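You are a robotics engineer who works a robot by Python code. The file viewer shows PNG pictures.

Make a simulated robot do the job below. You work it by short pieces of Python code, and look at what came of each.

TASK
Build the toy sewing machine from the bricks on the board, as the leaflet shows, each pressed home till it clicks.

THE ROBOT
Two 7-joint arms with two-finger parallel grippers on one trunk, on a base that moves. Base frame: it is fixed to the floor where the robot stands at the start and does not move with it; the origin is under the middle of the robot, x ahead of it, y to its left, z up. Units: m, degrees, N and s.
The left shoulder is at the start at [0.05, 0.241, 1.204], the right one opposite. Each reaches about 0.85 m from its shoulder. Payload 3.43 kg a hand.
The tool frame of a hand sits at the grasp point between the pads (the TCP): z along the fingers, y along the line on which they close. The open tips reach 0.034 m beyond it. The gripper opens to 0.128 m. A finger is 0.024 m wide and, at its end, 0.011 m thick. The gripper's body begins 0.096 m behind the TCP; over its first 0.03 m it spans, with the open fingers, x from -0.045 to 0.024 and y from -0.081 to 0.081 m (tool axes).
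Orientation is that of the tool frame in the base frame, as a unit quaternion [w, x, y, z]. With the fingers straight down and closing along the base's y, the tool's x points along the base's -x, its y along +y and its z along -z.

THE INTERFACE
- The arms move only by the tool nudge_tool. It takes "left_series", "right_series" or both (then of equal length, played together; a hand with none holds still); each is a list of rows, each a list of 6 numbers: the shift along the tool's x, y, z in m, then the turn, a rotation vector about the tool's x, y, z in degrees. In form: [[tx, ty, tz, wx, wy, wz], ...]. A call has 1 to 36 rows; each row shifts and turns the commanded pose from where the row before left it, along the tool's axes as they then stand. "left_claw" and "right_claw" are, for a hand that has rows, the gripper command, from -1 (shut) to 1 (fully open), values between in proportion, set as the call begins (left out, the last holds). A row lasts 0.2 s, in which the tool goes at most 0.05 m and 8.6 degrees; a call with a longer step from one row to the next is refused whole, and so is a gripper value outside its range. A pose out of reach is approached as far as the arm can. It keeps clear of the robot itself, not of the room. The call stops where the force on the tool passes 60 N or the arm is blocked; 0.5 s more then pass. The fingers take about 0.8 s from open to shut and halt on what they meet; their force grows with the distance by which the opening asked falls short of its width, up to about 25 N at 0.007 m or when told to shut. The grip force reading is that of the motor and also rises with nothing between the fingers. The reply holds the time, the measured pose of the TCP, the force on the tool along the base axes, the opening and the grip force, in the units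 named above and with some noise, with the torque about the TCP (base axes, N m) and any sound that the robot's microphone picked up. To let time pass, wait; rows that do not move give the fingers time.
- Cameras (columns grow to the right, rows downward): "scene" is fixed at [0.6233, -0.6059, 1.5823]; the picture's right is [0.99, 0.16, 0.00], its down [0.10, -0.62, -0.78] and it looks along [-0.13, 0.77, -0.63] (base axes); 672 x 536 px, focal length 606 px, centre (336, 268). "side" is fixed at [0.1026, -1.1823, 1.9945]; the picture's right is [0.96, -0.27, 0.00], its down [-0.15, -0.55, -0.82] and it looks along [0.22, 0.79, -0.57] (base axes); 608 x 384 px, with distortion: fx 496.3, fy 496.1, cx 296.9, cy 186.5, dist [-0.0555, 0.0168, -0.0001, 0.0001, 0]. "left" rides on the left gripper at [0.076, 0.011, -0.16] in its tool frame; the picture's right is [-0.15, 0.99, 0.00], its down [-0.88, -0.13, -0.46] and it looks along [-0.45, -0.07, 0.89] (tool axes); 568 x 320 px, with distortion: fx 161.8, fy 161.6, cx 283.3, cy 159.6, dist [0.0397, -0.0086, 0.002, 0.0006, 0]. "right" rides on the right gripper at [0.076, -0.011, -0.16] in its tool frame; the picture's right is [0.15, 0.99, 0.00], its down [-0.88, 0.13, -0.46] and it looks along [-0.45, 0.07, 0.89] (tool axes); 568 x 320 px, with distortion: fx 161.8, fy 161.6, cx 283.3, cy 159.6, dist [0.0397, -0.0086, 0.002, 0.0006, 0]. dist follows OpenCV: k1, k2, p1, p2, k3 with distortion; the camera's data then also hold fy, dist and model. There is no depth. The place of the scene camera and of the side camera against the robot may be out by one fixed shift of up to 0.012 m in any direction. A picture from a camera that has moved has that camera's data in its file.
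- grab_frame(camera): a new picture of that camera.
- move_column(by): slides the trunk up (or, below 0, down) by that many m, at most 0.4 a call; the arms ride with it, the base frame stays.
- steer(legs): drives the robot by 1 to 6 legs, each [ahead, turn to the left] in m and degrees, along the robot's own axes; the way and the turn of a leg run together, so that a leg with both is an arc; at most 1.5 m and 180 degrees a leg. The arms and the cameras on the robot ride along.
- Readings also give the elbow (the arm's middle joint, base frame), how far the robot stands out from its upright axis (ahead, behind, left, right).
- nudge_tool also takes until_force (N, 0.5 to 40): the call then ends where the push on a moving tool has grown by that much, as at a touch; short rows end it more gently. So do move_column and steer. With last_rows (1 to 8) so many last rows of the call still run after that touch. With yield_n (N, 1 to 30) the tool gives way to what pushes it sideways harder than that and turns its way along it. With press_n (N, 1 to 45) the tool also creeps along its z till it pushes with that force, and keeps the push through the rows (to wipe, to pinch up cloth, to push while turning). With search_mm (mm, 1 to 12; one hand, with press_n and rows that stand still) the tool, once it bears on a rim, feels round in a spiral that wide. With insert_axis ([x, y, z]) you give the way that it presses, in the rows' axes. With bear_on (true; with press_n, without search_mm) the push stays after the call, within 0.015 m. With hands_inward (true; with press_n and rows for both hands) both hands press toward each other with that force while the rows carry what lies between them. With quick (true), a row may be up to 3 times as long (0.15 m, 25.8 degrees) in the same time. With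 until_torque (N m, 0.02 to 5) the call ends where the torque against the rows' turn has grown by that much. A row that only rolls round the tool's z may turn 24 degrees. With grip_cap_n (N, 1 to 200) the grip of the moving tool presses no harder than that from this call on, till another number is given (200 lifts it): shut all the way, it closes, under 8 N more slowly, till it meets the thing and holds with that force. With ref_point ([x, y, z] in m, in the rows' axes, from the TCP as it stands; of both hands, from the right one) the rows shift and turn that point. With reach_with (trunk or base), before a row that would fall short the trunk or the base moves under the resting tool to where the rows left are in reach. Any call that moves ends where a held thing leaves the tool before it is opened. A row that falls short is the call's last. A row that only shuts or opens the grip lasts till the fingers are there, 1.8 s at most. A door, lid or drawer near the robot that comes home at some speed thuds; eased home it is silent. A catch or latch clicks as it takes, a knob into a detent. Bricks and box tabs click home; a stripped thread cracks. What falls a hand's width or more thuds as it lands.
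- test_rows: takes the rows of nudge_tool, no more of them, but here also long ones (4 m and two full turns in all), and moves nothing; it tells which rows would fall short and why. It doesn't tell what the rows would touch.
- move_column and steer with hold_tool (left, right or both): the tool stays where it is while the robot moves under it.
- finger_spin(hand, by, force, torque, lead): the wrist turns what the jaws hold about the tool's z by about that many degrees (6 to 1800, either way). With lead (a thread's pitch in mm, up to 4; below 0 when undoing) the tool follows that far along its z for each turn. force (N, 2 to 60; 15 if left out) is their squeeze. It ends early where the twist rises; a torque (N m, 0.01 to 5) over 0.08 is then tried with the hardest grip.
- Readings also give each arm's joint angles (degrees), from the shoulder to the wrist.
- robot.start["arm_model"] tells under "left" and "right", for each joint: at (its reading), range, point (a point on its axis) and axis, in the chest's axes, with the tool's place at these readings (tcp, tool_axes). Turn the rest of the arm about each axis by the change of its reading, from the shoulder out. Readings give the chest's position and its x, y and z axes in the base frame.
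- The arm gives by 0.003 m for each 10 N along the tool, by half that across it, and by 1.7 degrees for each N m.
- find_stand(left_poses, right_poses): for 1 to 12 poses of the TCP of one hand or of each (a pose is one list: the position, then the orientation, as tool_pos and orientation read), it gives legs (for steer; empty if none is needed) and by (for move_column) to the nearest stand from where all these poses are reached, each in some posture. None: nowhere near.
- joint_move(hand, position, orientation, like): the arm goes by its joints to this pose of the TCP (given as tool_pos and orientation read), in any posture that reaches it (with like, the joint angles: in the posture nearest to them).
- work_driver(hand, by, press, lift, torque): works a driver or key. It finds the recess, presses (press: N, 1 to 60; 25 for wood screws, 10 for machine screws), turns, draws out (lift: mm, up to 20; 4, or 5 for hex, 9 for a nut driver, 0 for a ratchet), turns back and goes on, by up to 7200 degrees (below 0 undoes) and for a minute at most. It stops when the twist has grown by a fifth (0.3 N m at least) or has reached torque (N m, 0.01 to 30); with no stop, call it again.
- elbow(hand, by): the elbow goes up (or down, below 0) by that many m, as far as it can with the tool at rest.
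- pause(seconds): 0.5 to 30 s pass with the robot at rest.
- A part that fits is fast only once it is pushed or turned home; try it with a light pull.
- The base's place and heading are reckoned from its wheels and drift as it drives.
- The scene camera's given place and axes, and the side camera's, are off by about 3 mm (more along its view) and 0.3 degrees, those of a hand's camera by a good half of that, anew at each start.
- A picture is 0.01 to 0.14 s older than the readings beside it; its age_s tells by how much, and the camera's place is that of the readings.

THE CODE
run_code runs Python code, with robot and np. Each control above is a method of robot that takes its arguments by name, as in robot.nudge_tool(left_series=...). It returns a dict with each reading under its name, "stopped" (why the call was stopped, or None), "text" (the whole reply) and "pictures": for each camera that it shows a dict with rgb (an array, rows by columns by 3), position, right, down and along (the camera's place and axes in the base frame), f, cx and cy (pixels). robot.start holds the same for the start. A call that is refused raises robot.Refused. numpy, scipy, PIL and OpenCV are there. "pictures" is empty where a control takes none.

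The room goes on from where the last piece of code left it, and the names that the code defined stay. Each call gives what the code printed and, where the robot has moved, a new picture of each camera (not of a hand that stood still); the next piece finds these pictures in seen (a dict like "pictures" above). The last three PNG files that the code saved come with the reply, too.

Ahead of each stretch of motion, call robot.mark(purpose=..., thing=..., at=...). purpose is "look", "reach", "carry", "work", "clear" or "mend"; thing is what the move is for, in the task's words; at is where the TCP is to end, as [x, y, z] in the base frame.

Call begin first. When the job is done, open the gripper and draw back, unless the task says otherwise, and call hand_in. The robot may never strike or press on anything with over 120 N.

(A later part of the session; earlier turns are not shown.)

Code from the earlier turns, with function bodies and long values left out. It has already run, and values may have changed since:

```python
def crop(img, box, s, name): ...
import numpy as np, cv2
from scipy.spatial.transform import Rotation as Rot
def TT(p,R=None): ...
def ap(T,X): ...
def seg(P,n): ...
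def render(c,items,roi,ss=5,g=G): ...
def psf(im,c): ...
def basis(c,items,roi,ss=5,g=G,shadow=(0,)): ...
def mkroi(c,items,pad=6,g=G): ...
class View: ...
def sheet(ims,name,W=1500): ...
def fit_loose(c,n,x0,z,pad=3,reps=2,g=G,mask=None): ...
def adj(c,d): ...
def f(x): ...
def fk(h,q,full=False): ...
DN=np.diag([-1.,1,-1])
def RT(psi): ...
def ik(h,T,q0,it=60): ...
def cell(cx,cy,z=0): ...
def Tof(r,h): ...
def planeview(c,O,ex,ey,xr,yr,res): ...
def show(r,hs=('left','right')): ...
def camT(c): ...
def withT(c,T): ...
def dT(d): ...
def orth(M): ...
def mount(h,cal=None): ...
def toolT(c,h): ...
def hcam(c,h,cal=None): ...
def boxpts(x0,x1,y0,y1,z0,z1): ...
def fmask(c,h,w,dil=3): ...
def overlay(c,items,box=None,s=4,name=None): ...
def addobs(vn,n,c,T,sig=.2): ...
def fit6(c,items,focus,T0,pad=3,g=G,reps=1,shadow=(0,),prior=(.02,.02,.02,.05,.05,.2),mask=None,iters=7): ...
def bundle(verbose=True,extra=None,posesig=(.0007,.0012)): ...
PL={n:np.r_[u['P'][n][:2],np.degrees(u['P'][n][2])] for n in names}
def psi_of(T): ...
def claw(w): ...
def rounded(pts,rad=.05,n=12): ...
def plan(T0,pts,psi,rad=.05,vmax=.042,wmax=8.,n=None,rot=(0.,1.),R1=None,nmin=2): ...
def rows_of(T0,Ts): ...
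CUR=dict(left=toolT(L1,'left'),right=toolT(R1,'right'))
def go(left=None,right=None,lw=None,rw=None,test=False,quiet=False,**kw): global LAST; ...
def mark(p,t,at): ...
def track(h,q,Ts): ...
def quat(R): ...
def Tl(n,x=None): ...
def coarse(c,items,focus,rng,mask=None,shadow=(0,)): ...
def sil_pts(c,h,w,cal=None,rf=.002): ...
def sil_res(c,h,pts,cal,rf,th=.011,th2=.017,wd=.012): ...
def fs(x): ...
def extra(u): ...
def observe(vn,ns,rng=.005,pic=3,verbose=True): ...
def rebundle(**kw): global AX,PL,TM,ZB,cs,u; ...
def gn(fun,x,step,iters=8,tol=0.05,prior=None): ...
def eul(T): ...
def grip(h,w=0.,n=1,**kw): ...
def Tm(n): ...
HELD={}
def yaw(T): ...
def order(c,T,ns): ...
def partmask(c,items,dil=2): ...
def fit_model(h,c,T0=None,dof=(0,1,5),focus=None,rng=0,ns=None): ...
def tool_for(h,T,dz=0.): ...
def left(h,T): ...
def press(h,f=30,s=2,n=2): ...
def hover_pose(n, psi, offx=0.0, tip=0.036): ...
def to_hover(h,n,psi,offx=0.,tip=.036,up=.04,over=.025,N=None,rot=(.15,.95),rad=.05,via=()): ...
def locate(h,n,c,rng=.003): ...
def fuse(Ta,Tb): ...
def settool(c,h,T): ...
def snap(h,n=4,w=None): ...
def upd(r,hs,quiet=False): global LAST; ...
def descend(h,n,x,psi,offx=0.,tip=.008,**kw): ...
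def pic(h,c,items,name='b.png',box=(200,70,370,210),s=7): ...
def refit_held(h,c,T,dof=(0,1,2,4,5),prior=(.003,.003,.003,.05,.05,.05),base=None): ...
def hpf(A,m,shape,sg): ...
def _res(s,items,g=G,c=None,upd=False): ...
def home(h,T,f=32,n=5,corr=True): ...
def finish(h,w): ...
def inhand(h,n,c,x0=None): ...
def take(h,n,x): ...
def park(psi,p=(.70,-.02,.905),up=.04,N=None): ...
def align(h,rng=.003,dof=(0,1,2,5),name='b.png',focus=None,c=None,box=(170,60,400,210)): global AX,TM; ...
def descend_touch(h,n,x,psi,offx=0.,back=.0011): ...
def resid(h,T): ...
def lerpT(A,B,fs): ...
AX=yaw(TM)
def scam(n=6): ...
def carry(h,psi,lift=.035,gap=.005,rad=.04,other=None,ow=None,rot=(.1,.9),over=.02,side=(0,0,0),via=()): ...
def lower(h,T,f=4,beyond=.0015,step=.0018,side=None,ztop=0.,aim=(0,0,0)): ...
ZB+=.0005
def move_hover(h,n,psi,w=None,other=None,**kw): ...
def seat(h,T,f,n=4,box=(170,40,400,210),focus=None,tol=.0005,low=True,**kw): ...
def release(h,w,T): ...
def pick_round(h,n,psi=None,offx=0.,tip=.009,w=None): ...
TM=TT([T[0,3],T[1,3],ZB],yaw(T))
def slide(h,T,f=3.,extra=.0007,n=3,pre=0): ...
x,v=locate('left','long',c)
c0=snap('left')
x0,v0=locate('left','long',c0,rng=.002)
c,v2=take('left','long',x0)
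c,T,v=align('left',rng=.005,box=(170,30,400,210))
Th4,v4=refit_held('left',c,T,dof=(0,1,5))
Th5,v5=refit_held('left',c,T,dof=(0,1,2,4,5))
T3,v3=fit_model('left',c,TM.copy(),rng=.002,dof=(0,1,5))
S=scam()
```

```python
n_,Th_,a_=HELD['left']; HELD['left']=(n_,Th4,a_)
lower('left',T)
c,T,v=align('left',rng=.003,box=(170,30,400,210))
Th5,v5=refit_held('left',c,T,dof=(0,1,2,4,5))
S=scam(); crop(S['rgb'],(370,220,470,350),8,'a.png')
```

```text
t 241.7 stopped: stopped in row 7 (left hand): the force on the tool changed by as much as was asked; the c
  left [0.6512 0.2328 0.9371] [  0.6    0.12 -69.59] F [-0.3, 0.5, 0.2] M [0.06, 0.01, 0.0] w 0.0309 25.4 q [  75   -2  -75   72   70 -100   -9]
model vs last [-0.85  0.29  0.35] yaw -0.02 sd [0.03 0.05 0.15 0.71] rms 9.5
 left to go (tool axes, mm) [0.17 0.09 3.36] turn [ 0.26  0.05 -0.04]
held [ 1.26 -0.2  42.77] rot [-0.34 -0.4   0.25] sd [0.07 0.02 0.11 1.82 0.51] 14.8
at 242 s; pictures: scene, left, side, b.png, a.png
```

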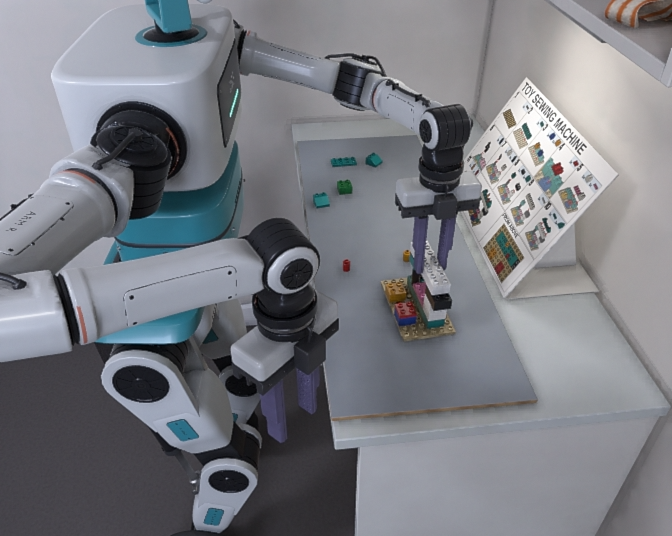

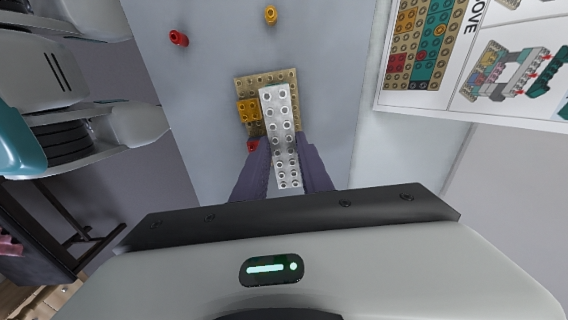

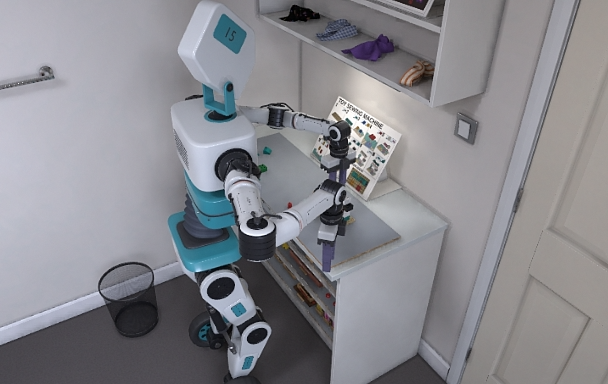

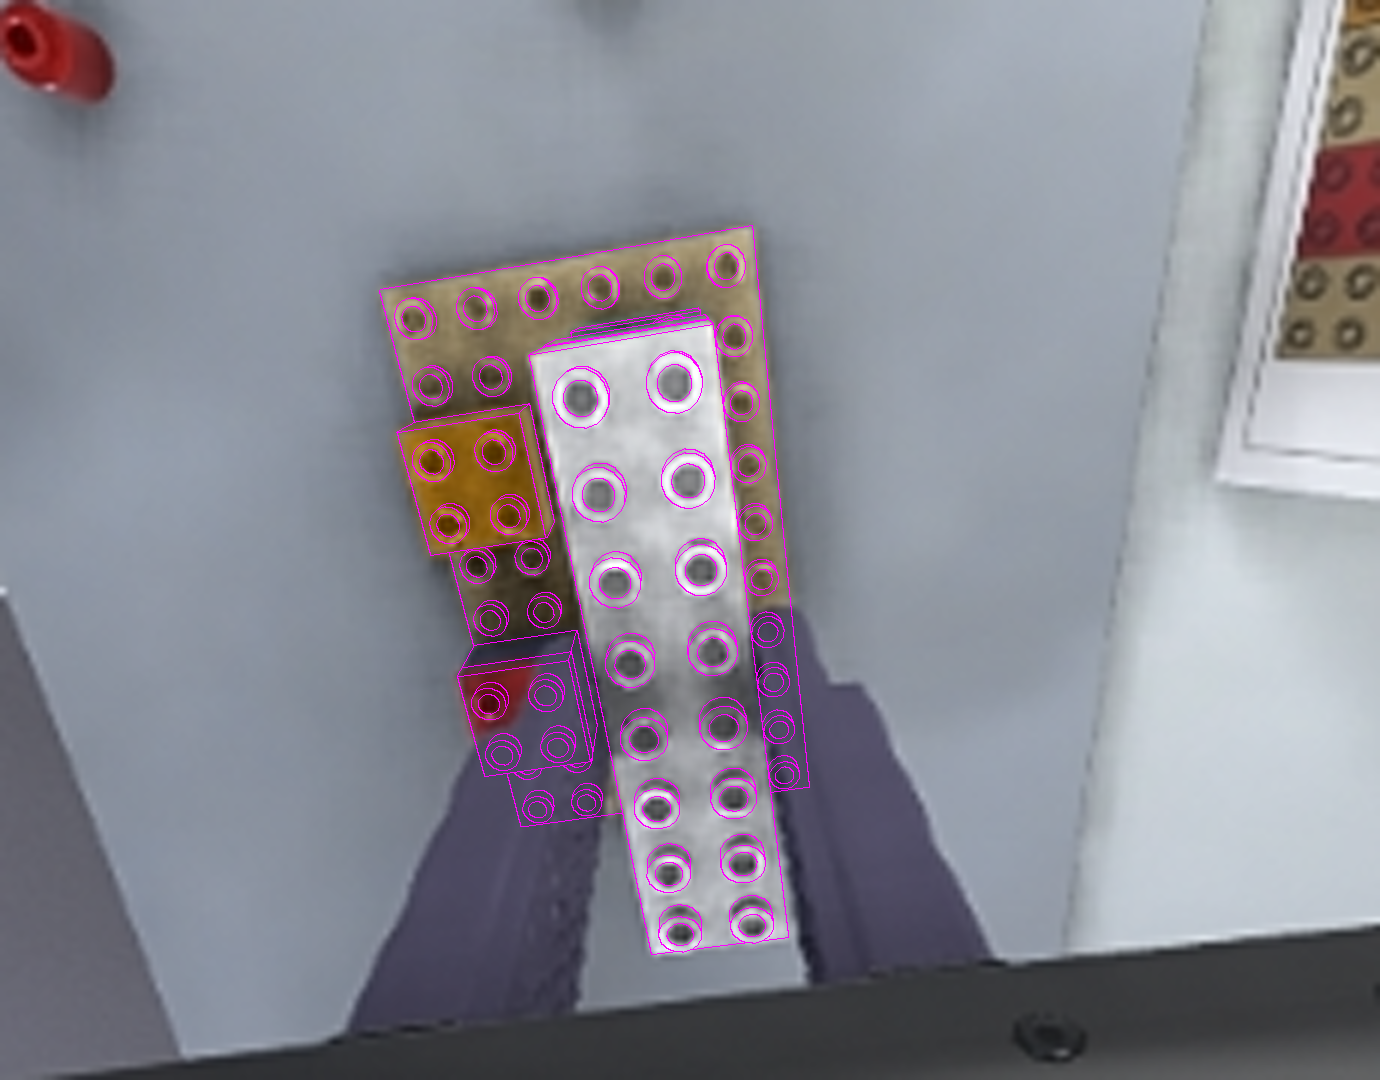

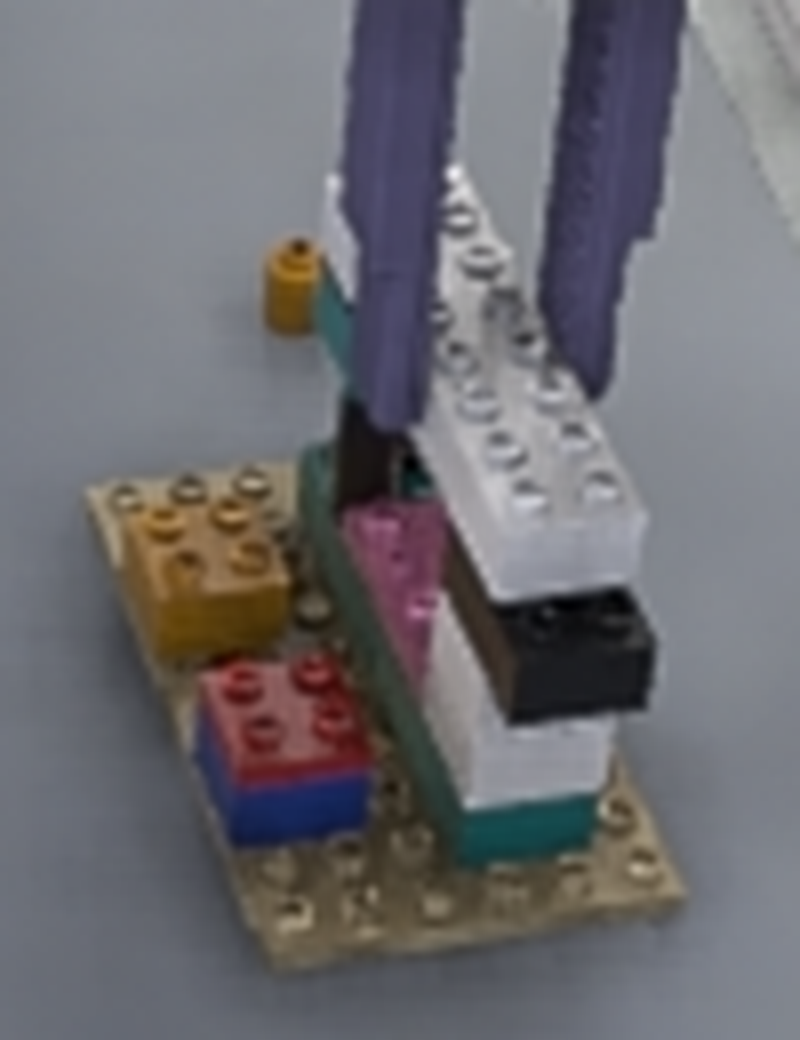

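```python
ok=home('left',T,f=34,n=5,corr=False); print(ok)
c,T,v=align('left',rng=.002,box=(170,30,400,210))
Th5,v5=refit_held('left',c,T,dof=(0,1,2,4,5))
S=scam(); crop(S['rgb'],(370,220,470,350),8,'a.png')
```

```text
t 243.0 stopped: None
  left [0.6512 0.2328 0.9336] [  0.88  -0.13 -69.59] F [-1.8, 3.3, 32.7] M [0.14, 0.19, 0.05] w 0.0309 25.1 q [ 74  -2 -75  72  69 -99 -10]
 >> ['heard: click']
True
model vs last [0.09 0.12 0.2 ] yaw -0.04 sd [0.03 0.04 0.12 0.63] rms 9.0
 left to go (tool axes, mm) [0.11 0.21 0.03] turn [0.54 0.31 0.  ]
held [ 1.32 -0.13 42.69] rot [-0.34 -0.17  0.12] sd [0.07 0.02 0.11 1.8  0.53] 14.8
at 243 s; pictures: scene, left, side, b.png, a.png
```

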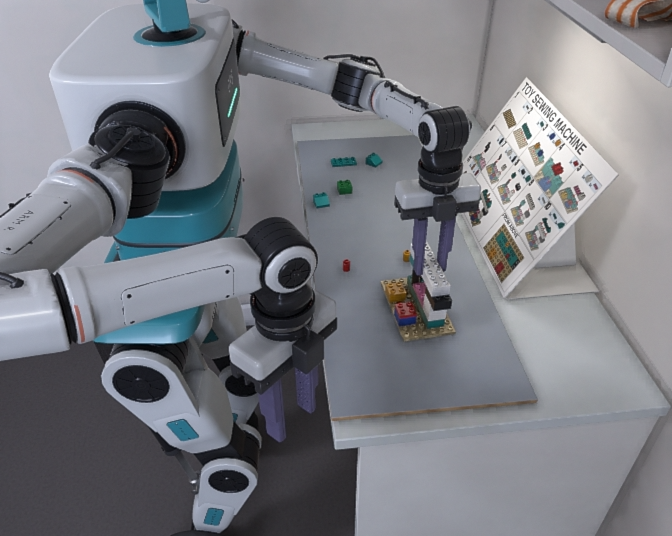

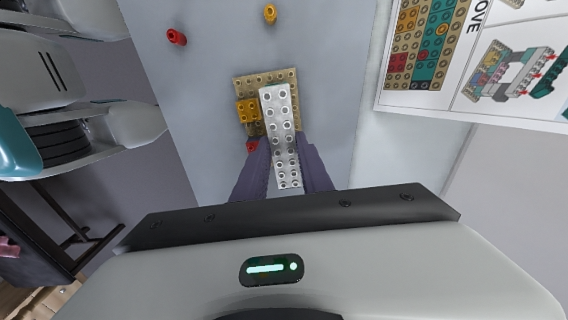

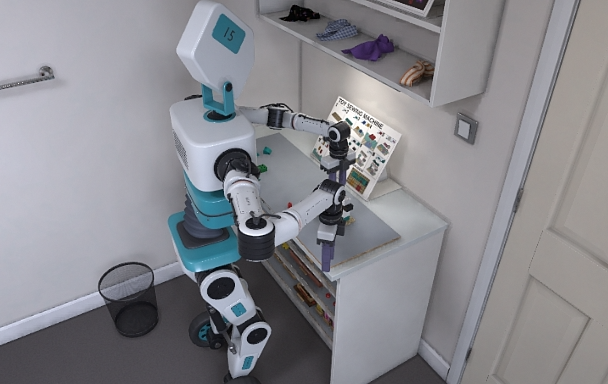

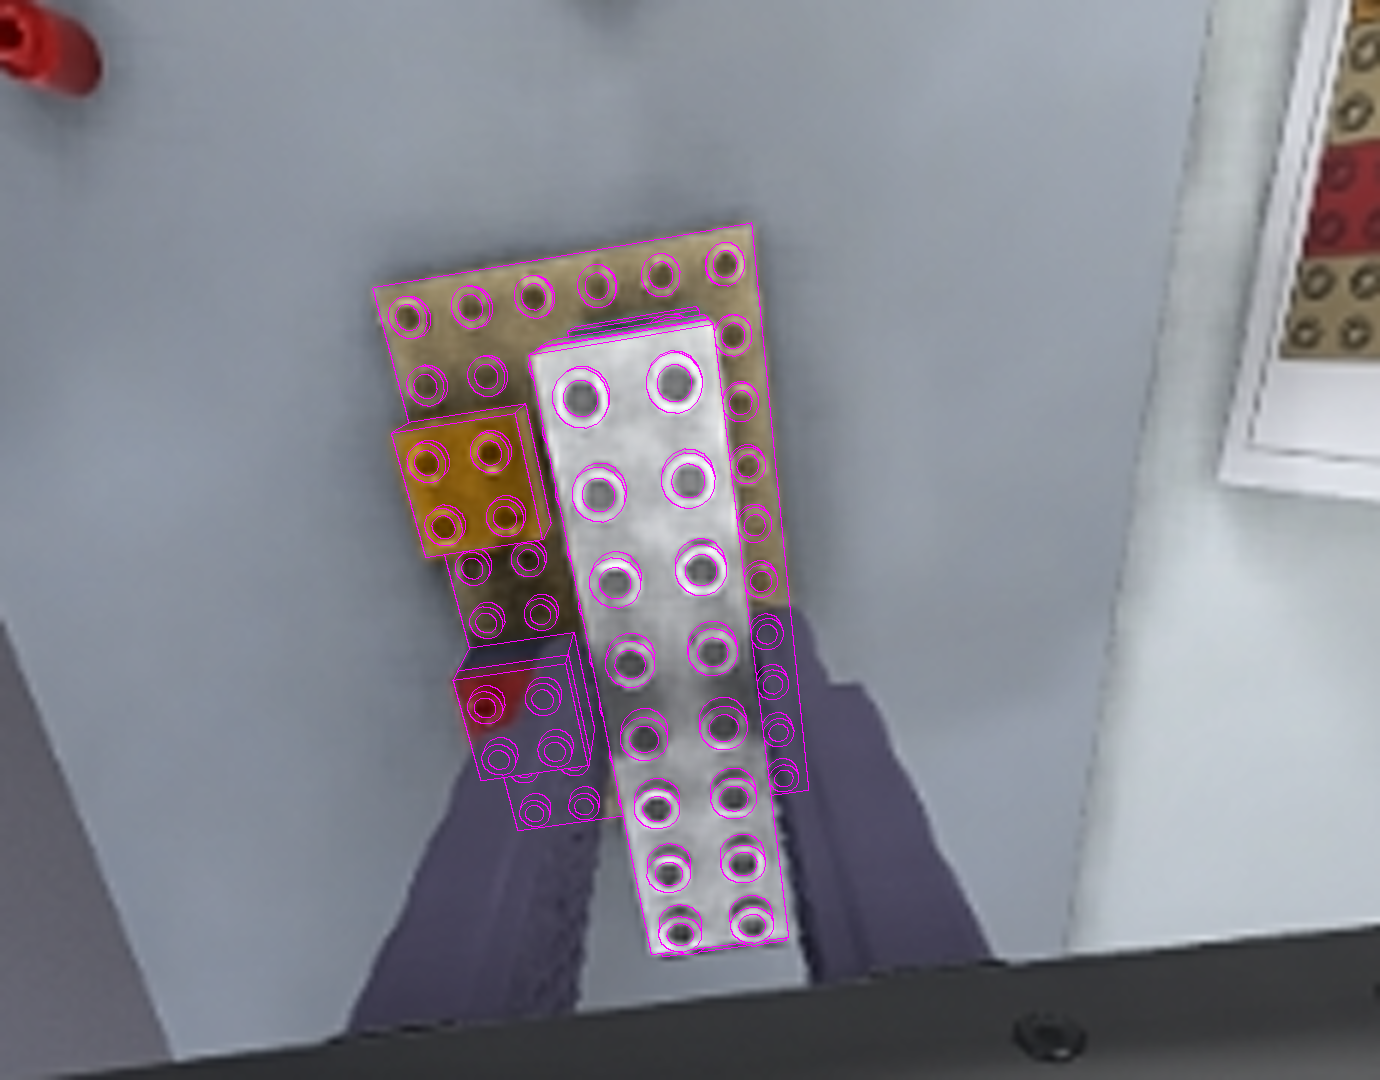

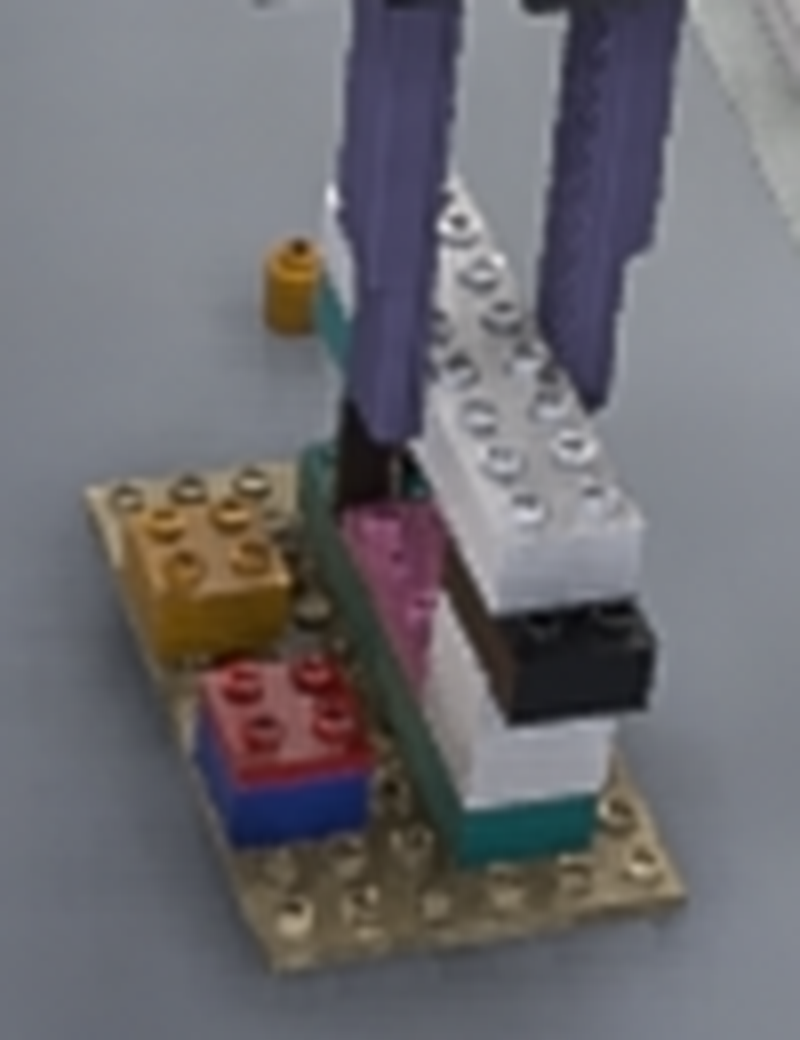

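```python
Ts=to_hover('left','tealp',18.3,up=.035,over=.03,tip=.018,rad=[.016,.05])
print(go(test=True,left=Ts))
for T_ in Ts: print(T_[:3,3].round(3),round(psi_of(T_),1))
```

```text
18 rows: every row is in reach
every row is in reach
[0.651 0.233 0.94 ] -69.6
[0.651 0.234 0.961] -69.6
[0.638 0.263 0.964] -69.6
[0.621 0.3   0.958] -67.3
[0.604 0.337 0.953] -60.3
[0.587 0.374 0.947] -53.4
[0.571 0.411 0.941] -46.5
[0.554 0.448 0.936] -39.5
[0.537 0.485 0.93 ] -32.6
[0.52  0.521 0.924] -25.6
[0.504 0.558 0.919] -18.7
[0.487 0.595 0.913] -11.8
[0.47  0.632 0.907] -4.8
[0.453 0.669 0.902] 2.1
[0.437 0.706 0.896] 9.0
[0.423 0.735 0.885] 16.0
[0.42  0.742 0.867] 18.3
[0.42  0.742 0.86 ] 18.3
at 243 s; pictures: scene, side
```

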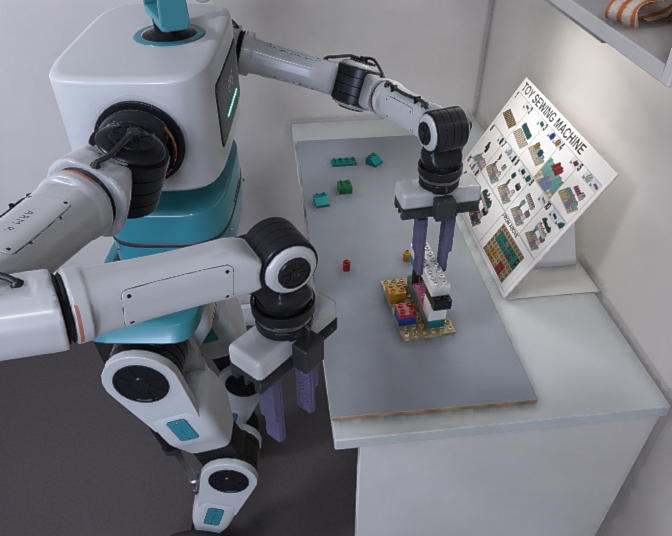

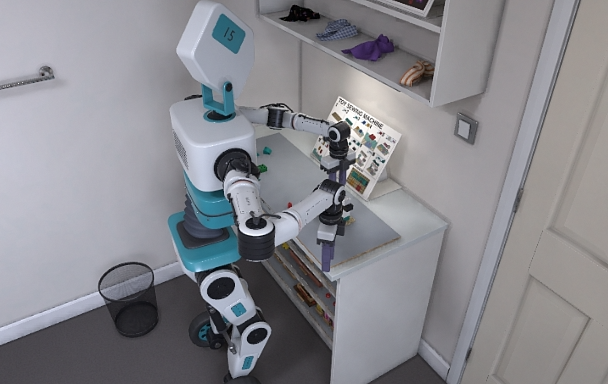

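```python
finish('left',.044)
move_hover('left','tealp',18.3,up=.038,over=.03,tip=.018,rad=[.016,.05])
c=snap('left'); x,v=locate('left','tealp',c,rng=.005)
sheet([v.pic(6)],'a.png')
```

```text
t 243.8 stopped: None
  left [0.6515 0.2329 0.9337] [  0.83  -0.14 -69.59] F [-2.1, 0.9, 3.2] M [-0.01, -0.09, 0.02] w 0.0309 24.9 q [ 75  -2 -75  72  70 -99  -9]
t 244.5 stopped: None
  left [0.6522 0.2328 0.9328] [  0.44  -0.05 -69.49] F [0.6, -0.1, 0.7] M [0.03, 0.0, -0.01] w 0.0446 0.2 q [  74   -2  -75   72   70 -100  -10]
18 rows: every row is in reach
t 248.5 stopped: None
  left [0.4193 0.7421 0.8608] [ 0.1  -0.05 18.31] F [-0.8, 0.9, 0.2] M [-0.01, -0.01, 0.01] w 0.0446 0.1 q [ 52  93 -73 110  84 -69  27]
  aim [0.4203 0.7424 0.8603]
located tealp [ 0.4201  0.7427 18.4468] vs [-0.2  0.3  0.1] rms 9.2
at 248 s; pictures: scene, left, side, a.png
```

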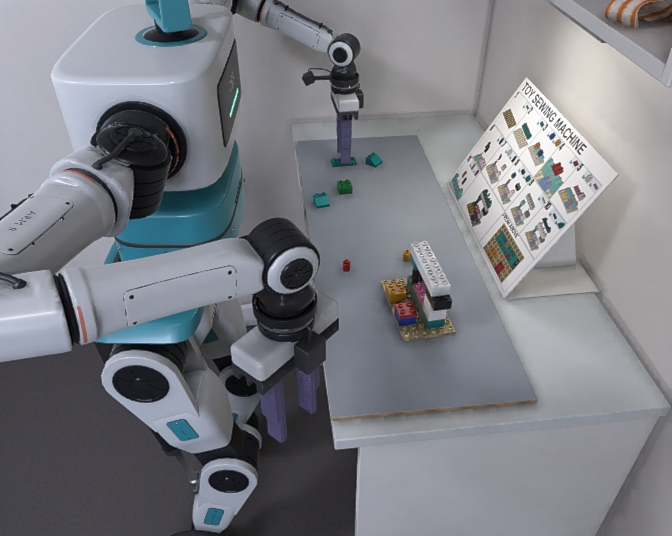

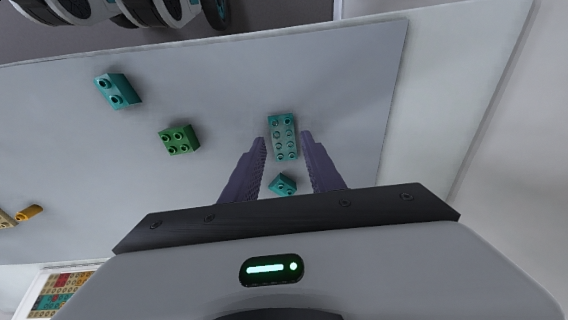

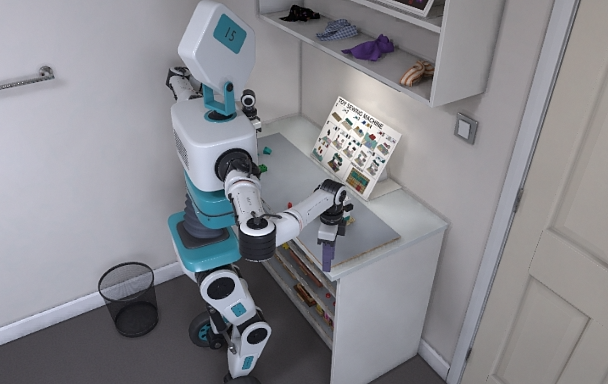

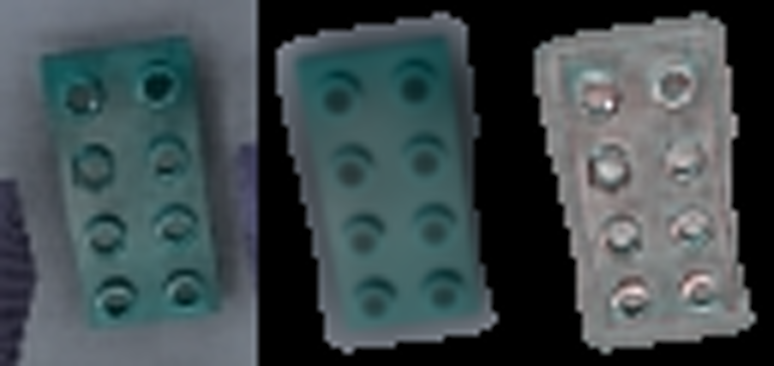

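```python
descend_touch('left','tealp',x,x[2])
c0=snap('left'); x0,v0=locate('left','tealp',c0,rng=.002)
c,v2=take('left','tealp',x0)
sheet([v0.pic(5),v2.pic(5)],'a.png')
print('before closing',(ap(np.linalg.inv(c0['tool']),[*x0[:2],ZB])*1000).round(2), x0[2]-psi_of(c0['tool']))
print('held now',(HELD['left'][1][:3,3]*1000).round(2),Rot.from_matrix(DN@HELD['left'][1][:3,:3]).as_euler('xyz',degrees=True).round(2))
```

```text
t 251.1 stopped: None
  left [0.4203 0.7427 0.8441] [ 0.1  -0.15 18.2 ] F [0.1, -0.4, -0.5] M [-0.01, 0.01, 0.0] w 0.0446 0.0 q [ 50  92 -74 109  83 -67  27]
 >> ['a touch in row 8; it went on from row 10']
  tip above board by pose 1.79
located tealp [ 0.4217  0.7419 18.4   ] vs [ 1.5 -0.5  0.1] rms 9.9
t 252.1 stopped: None
  left [0.4203 0.7424 0.8444] [ 0.12 -0.09 18.75] F [-0.5, 0.1, 0.2] M [0.01, -0.01, 0.03] w 0.0308 25.0 q [ 50  92 -74 109  83 -67  28]
in hand tealp [-0.56 -0.19 37.04] yaw seen -0.24 rms 9.6
before closing [-1.08 -1.25 36.79] 0.20448546155316905
held now [-0.56 -0.13 37.04] [-0.12  0.09 -0.2 ]
at 252 s; pictures: scene, left, side, a.png
```

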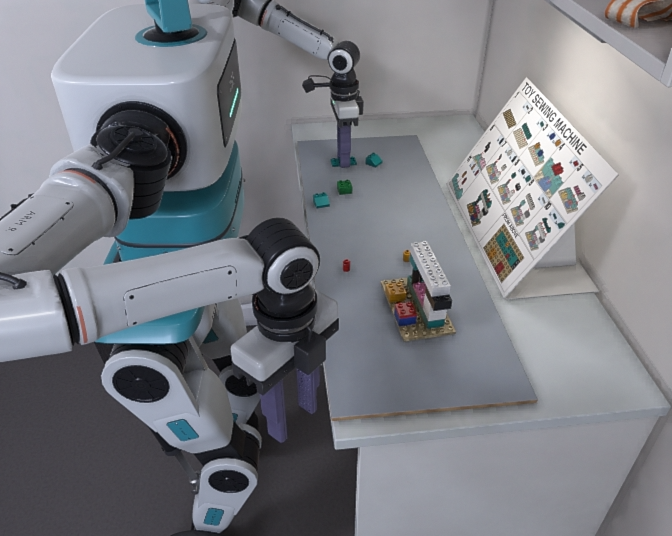

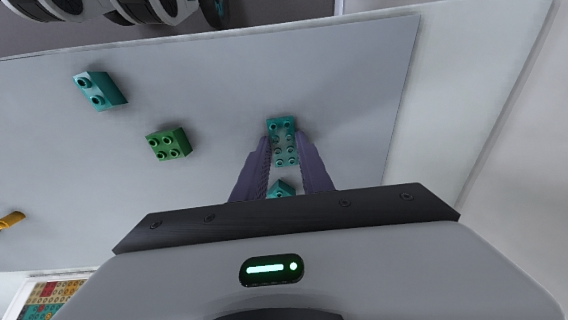

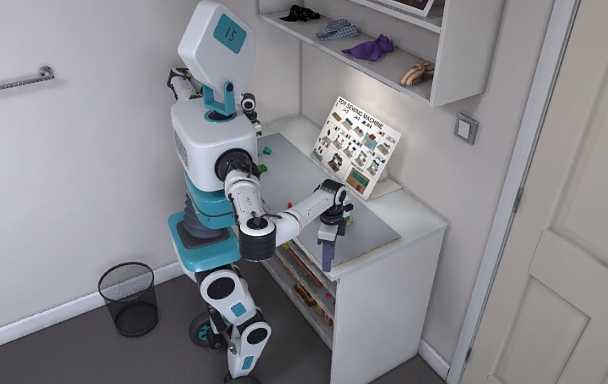

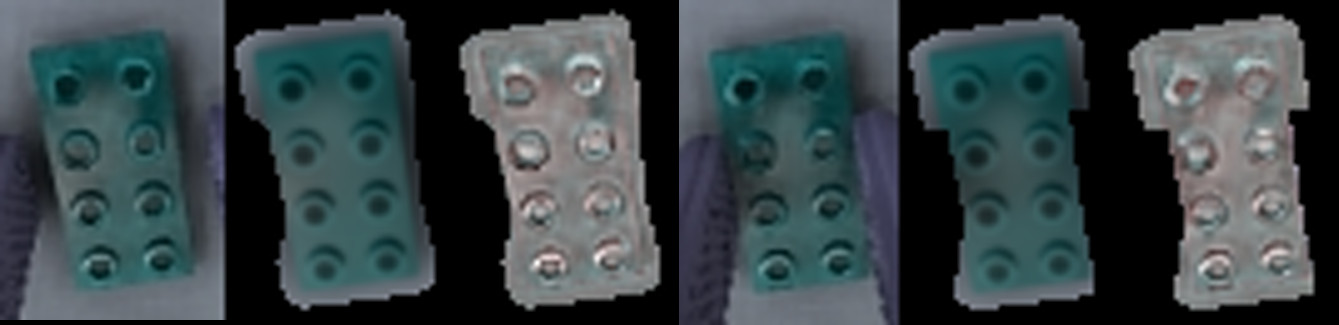

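```python
r=carry('left',AX,lift=.07,gap=.007,over=.018,rad=[.045,.025])
c,T,v=align('left',rng=.005,box=(170,30,400,210))
print('held now',(HELD['left'][1][:3,3]*1000).round(2),Rot.from_matrix(DN@HELD['left'][1][:3,:3]).as_euler('xyz',degrees=True).round(2))
Th4,v4=refit_held('left',c,T,dof=(0,1,5))
Th5,v5=refit_held('left',c,T,dof=(0,1,2,4,5))
```

```text
21 rows: every row is in reach
t 256.7 stopped: None
  left [0.6476 0.2349 0.9576] [  0.09  -0.24 -69.62] F [-1.3, 0.2, 0.6] M [-0.02, -0.01, 0.02] w 0.0308 25.3 q [ 81   0 -79  74  78 -98  -7]
  aim [0.6508 0.235  0.9584] -69.14
model vs last [-0.14  0.16  0.45] yaw -0.07 sd [0.03 0.03 0.08 0.52] rms 12.1
 left to go (tool axes, mm) [-0.9   3.1  10.41] turn [-0.03  0.15 -0.4 ]
held now [-0.56 -0.13 37.04] [-0.12  0.09 -0.2 ]
held [-0.3  -0.08 37.04] rot [-0.12  0.09 -0.11] sd [0.04 0.03 1.49] 10.6
held [-0.17 -0.07 36.72] rot [-0.12  0.19 -0.12] sd [0.14 0.04 0.28 3.94 1.49] 10.6
at 257 s; pictures: scene, left, side, b.png
```

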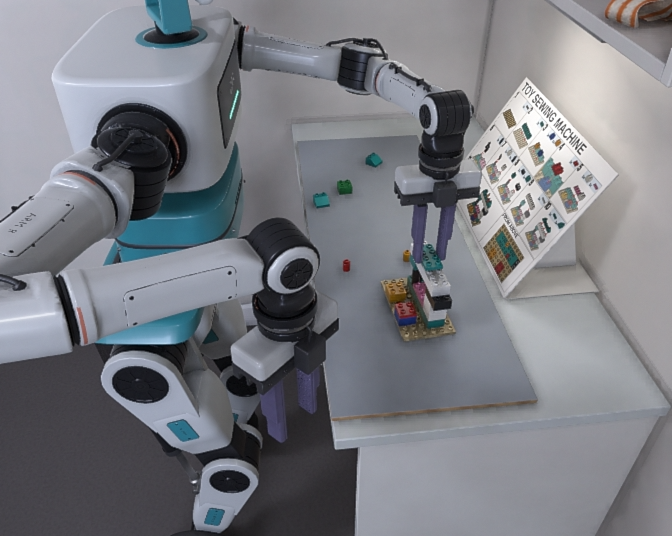

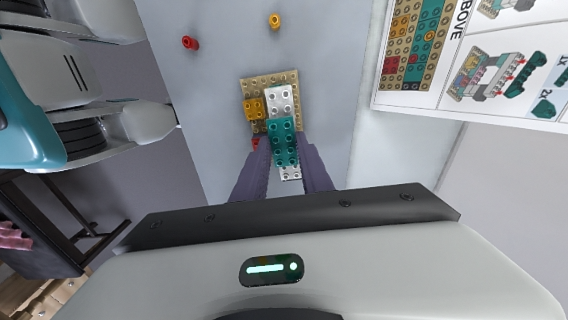

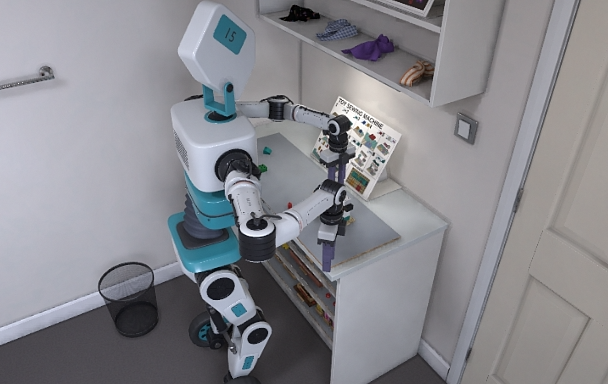

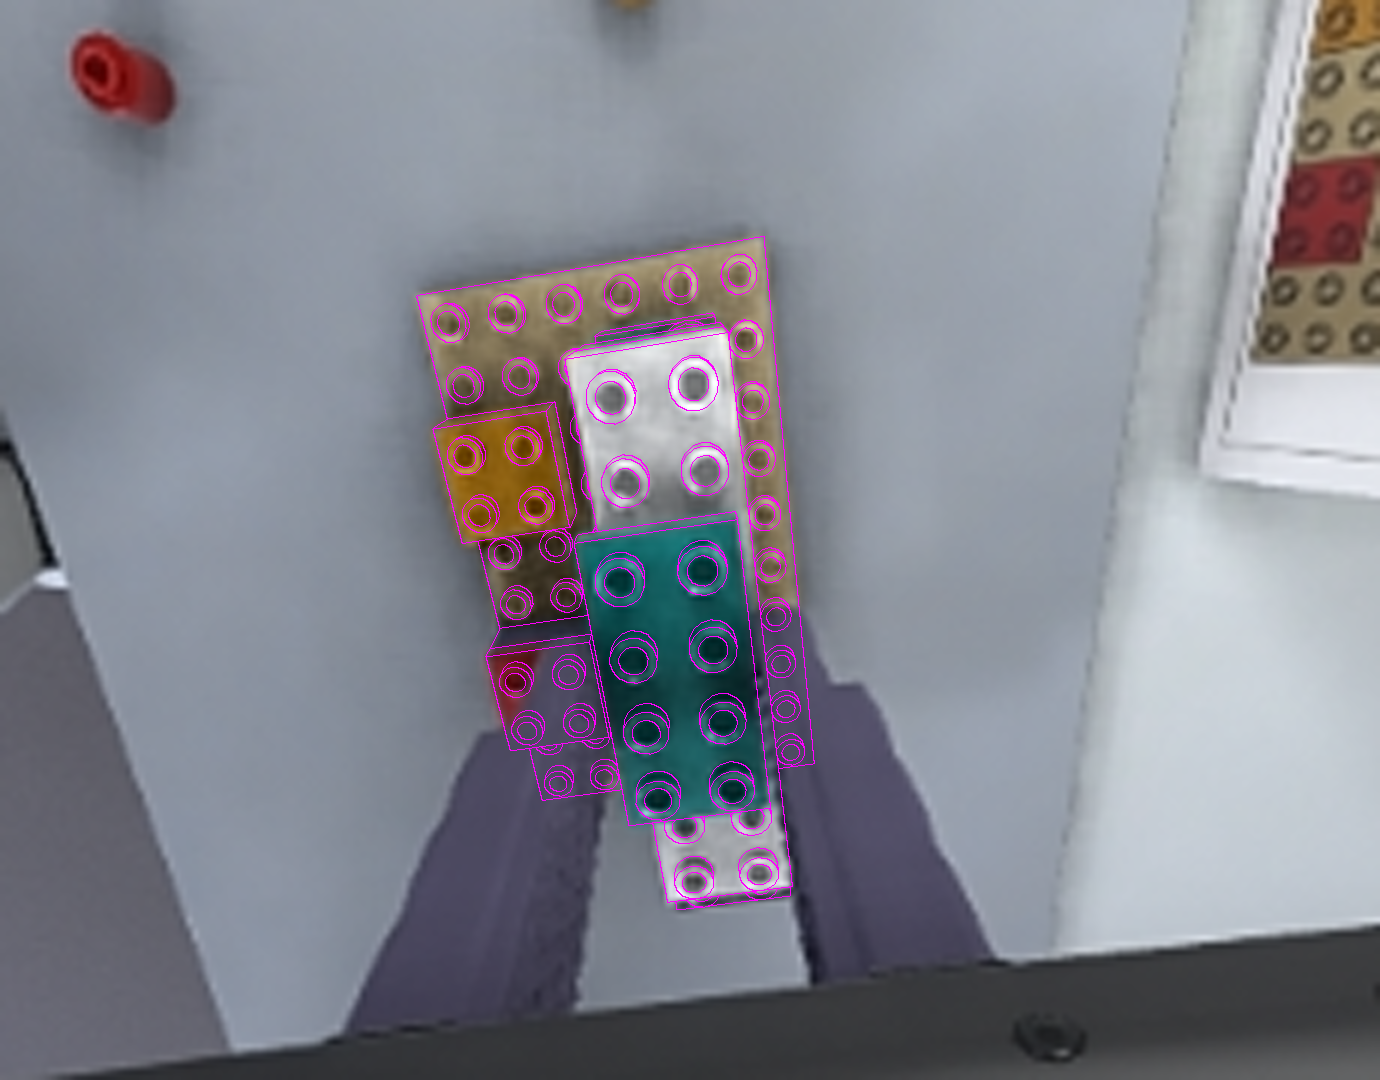

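```python
n_,Th_,a_=HELD['left']; HELD['left']=(n_,Th4,a_)
ok,c,T=seat('left',T,33,n=5,box=(170,30,400,210)); print(ok)
Th5,v5=refit_held('left',c,T,dof=(0,1,2,4,5))
S=scam(); crop(S['rgb'],(370,220,470,350),8,'a.png')
```

```text
t 258.9 stopped: stopped in row 8 (left hand): the force on the tool changed by as much as was asked; the c
  left [0.6508 0.2345 0.9496] [ -0.01  -0.2  -69.08] F [-0.5, 0.7, -0.6] M [-0.06, -0.05, 0.01] w 0.0308 25.1 q [ 80  -1 -79  72  77 -97  -8]
model vs last [ 0.2  -0.5  -0.08] yaw 0.23 sd [0.03 0.02 0.07 0.41] rms 12.5
 left to go (tool axes, mm) [ 0.14 -0.22  2.88] turn [-0.13  0.1  -0.01]
t 260.1 stopped: None
  left [0.6508 0.234  0.9464] [  0.45  -0.3  -69.  ] F [-2.7, 4.6, 30.4] M [0.17, 0.14, -0.01] w 0.0308 24.9 q [ 80  -1 -79  72  77 -97  -8]
 >> ['heard: click']
model vs last [0.64 0.15 0.21] yaw 0.06 sd [0.02 0.02 0.06 0.38] rms 12.0
 left to go (tool axes, mm) [ 0.01  0.07 -0.51] turn [0.33 0.21 0.02]
True
held [-0.76 -0.08 37.65] rot [-0.12 -0.92 -0.09] sd [0.13 0.04 0.27 4.38 1.62] 10.8
at 260 s; pictures: scene, left, side, b.png, a.png
```

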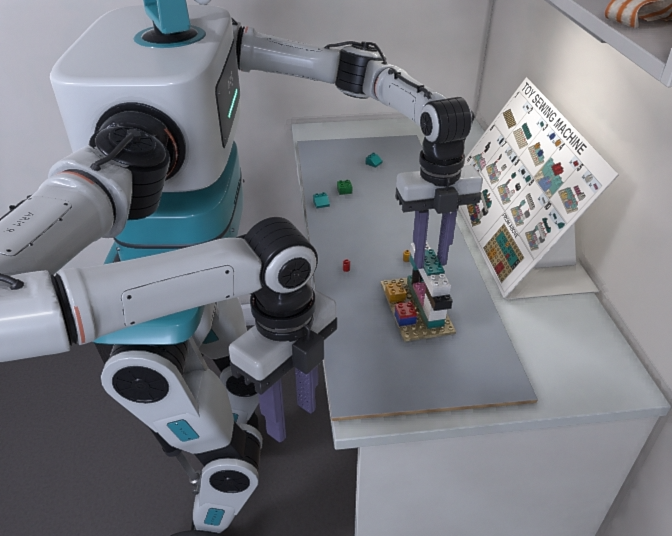

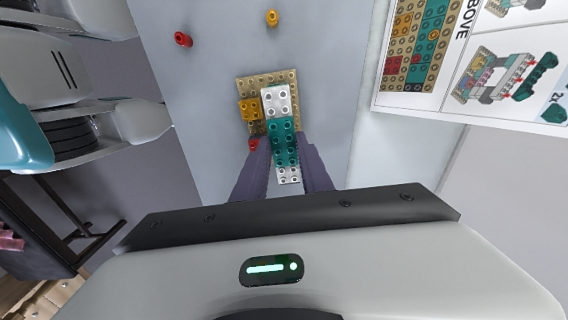

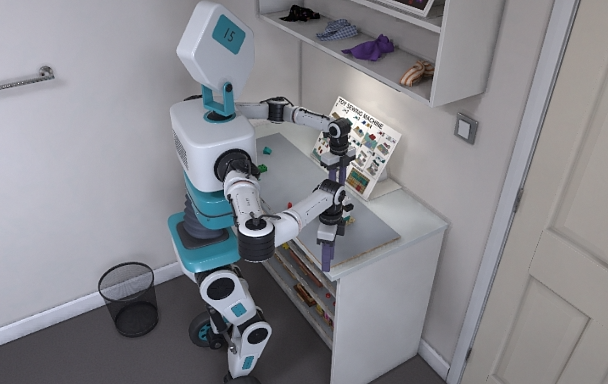

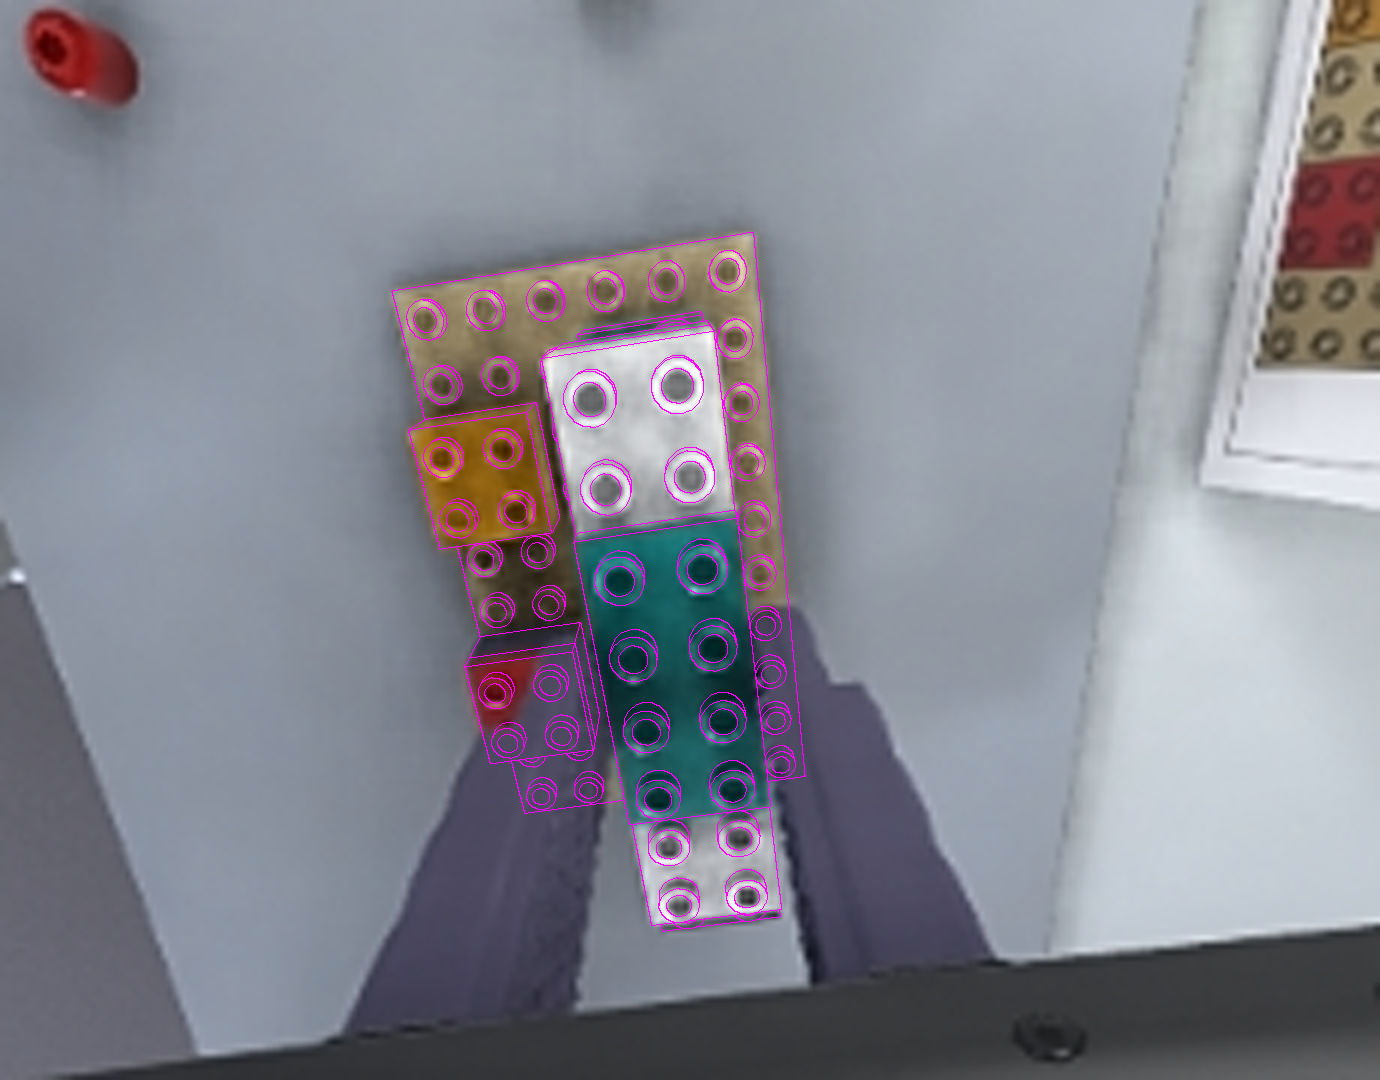

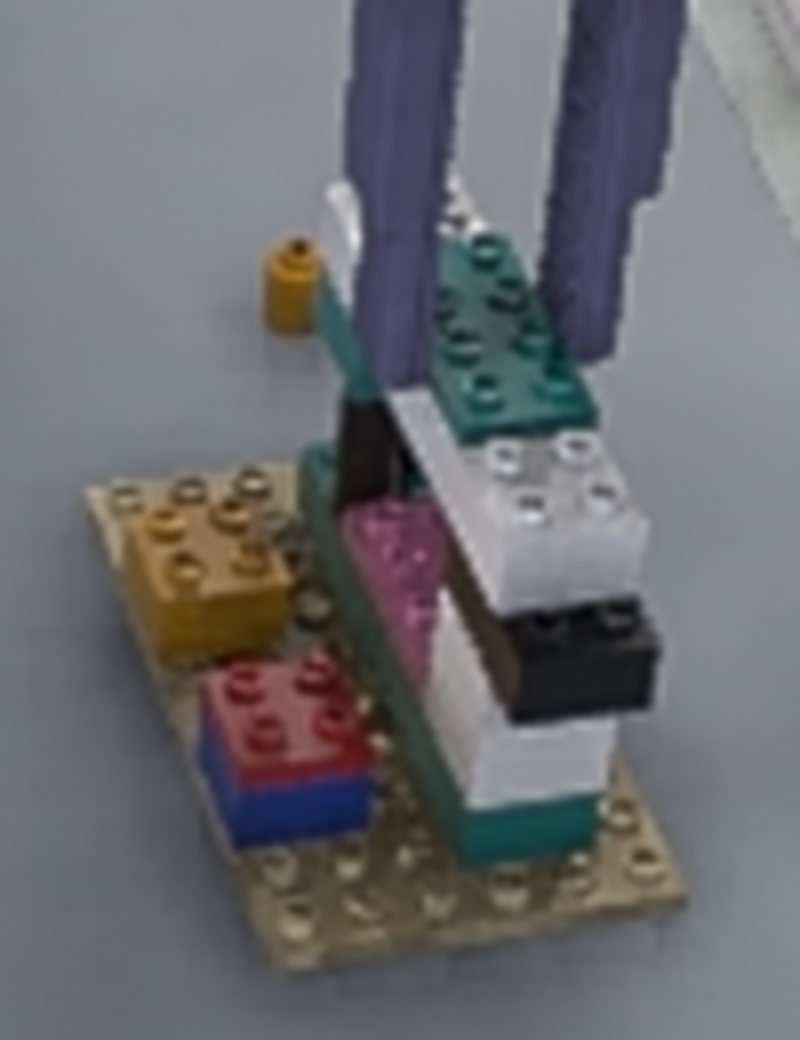

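```python
print([(round(j['at']),j['range']) for j in robot.start['arm_model']['left']['joints']] if 'joints' in robot.start['arm_model']['left'] else robot.start['arm_model']['left'])
def tgt(n,psi,dz=0.,zoff=.040): 
    p=(TM@Tm(n))[:3,3]+[0,0,zoff+dz]; return TT(p,RT(psi))
pA=np.r_[PL['slA'][:2],ZB+.040]; pB=np.r_[PL['slB'][:2],ZB+.040]
def chain(poses):
    rows=[]; T0=CUR['left']
    for T1 in poses:
        D=np.linalg.inv(T0)@T1; rows.append([*map(float,D[:3,3]),*map(float,np.degrees(Rot.from_matrix(D[:3,:3]).as_rotvec()))]); T0=T1
    return rows
up=TT([0,0,.04])
seq=[up@CUR['left'],up@TT(pA,RT(-27.3)),TT(pA,RT(-27.3)),up@up@TT(pA,RT(-27.3)),tgt('slA',AX+180,.03),tgt('slA',AX+180)]
print(robot.test_rows(left_series=chain(seq))['text'])
for extra in (3,6,10,15,20,30):
    print(extra,robot.test_rows(left_series=chain(seq+[tgt('slA',AX+180+extra)]))['text'][:300])
```

```text
{'at': [-9.19, 116.96, 16.66, 113.47, 116.85, -85.0, 28.42], 'range': [[-66.0, 170.0], [-23.0, 147.0], [-147.0, 147.0], [2.0, 144.0], [-164.0, 164.0], [-115.0, 115.0], [-172.0, 172.0]], 'point': [[0.05, 0.1768, 0.0], [0.05, 0.2412, 0.0], [0.0567, 0.324, 0.0416], [0.0922, 0.5149, 0.1407], [0.1855, 0.4847, 0.1413], [0.3642, 0.3879, 0.1235], [0.3642, 0.3879, 0.0685]], 'axis': [[0.0, -1.0, 0.0], [0.9872, 0.0, -0.1597], [-0.0724, -0.8913, -0.4475], [0.1465, 0.4343, -0.8888], [-0.8761, 0.4742, 0.0872], [-0.476, -0.8795, -0.0001], [0.0, -0.0001, 1.0]], 'slides': [False, False, False, False, False, False, False], 'tcp': [0.3642, 0.388, -0.1125], 'tool_axes': [[-1.0, 0.0, 0.0], [0.0, 1.0, 0.0001], [0.0, 0.0001, -1.0]]}
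every row is in reach
3 every row is in reach
6 every row is in reach
10 every row is in reach
15 every row is in reach
20 every row is in reach
30 left hand would fall short: row 7 (row 7: joint 3, 7 at its end (1 is at the shoulder); short by 0.001 m and 7.0 degrees; another posture of the arm reaches the last pose; with reach_with the robot looks for a place from which the rows are in reach)
at 260 s; pictures: scene, side
```

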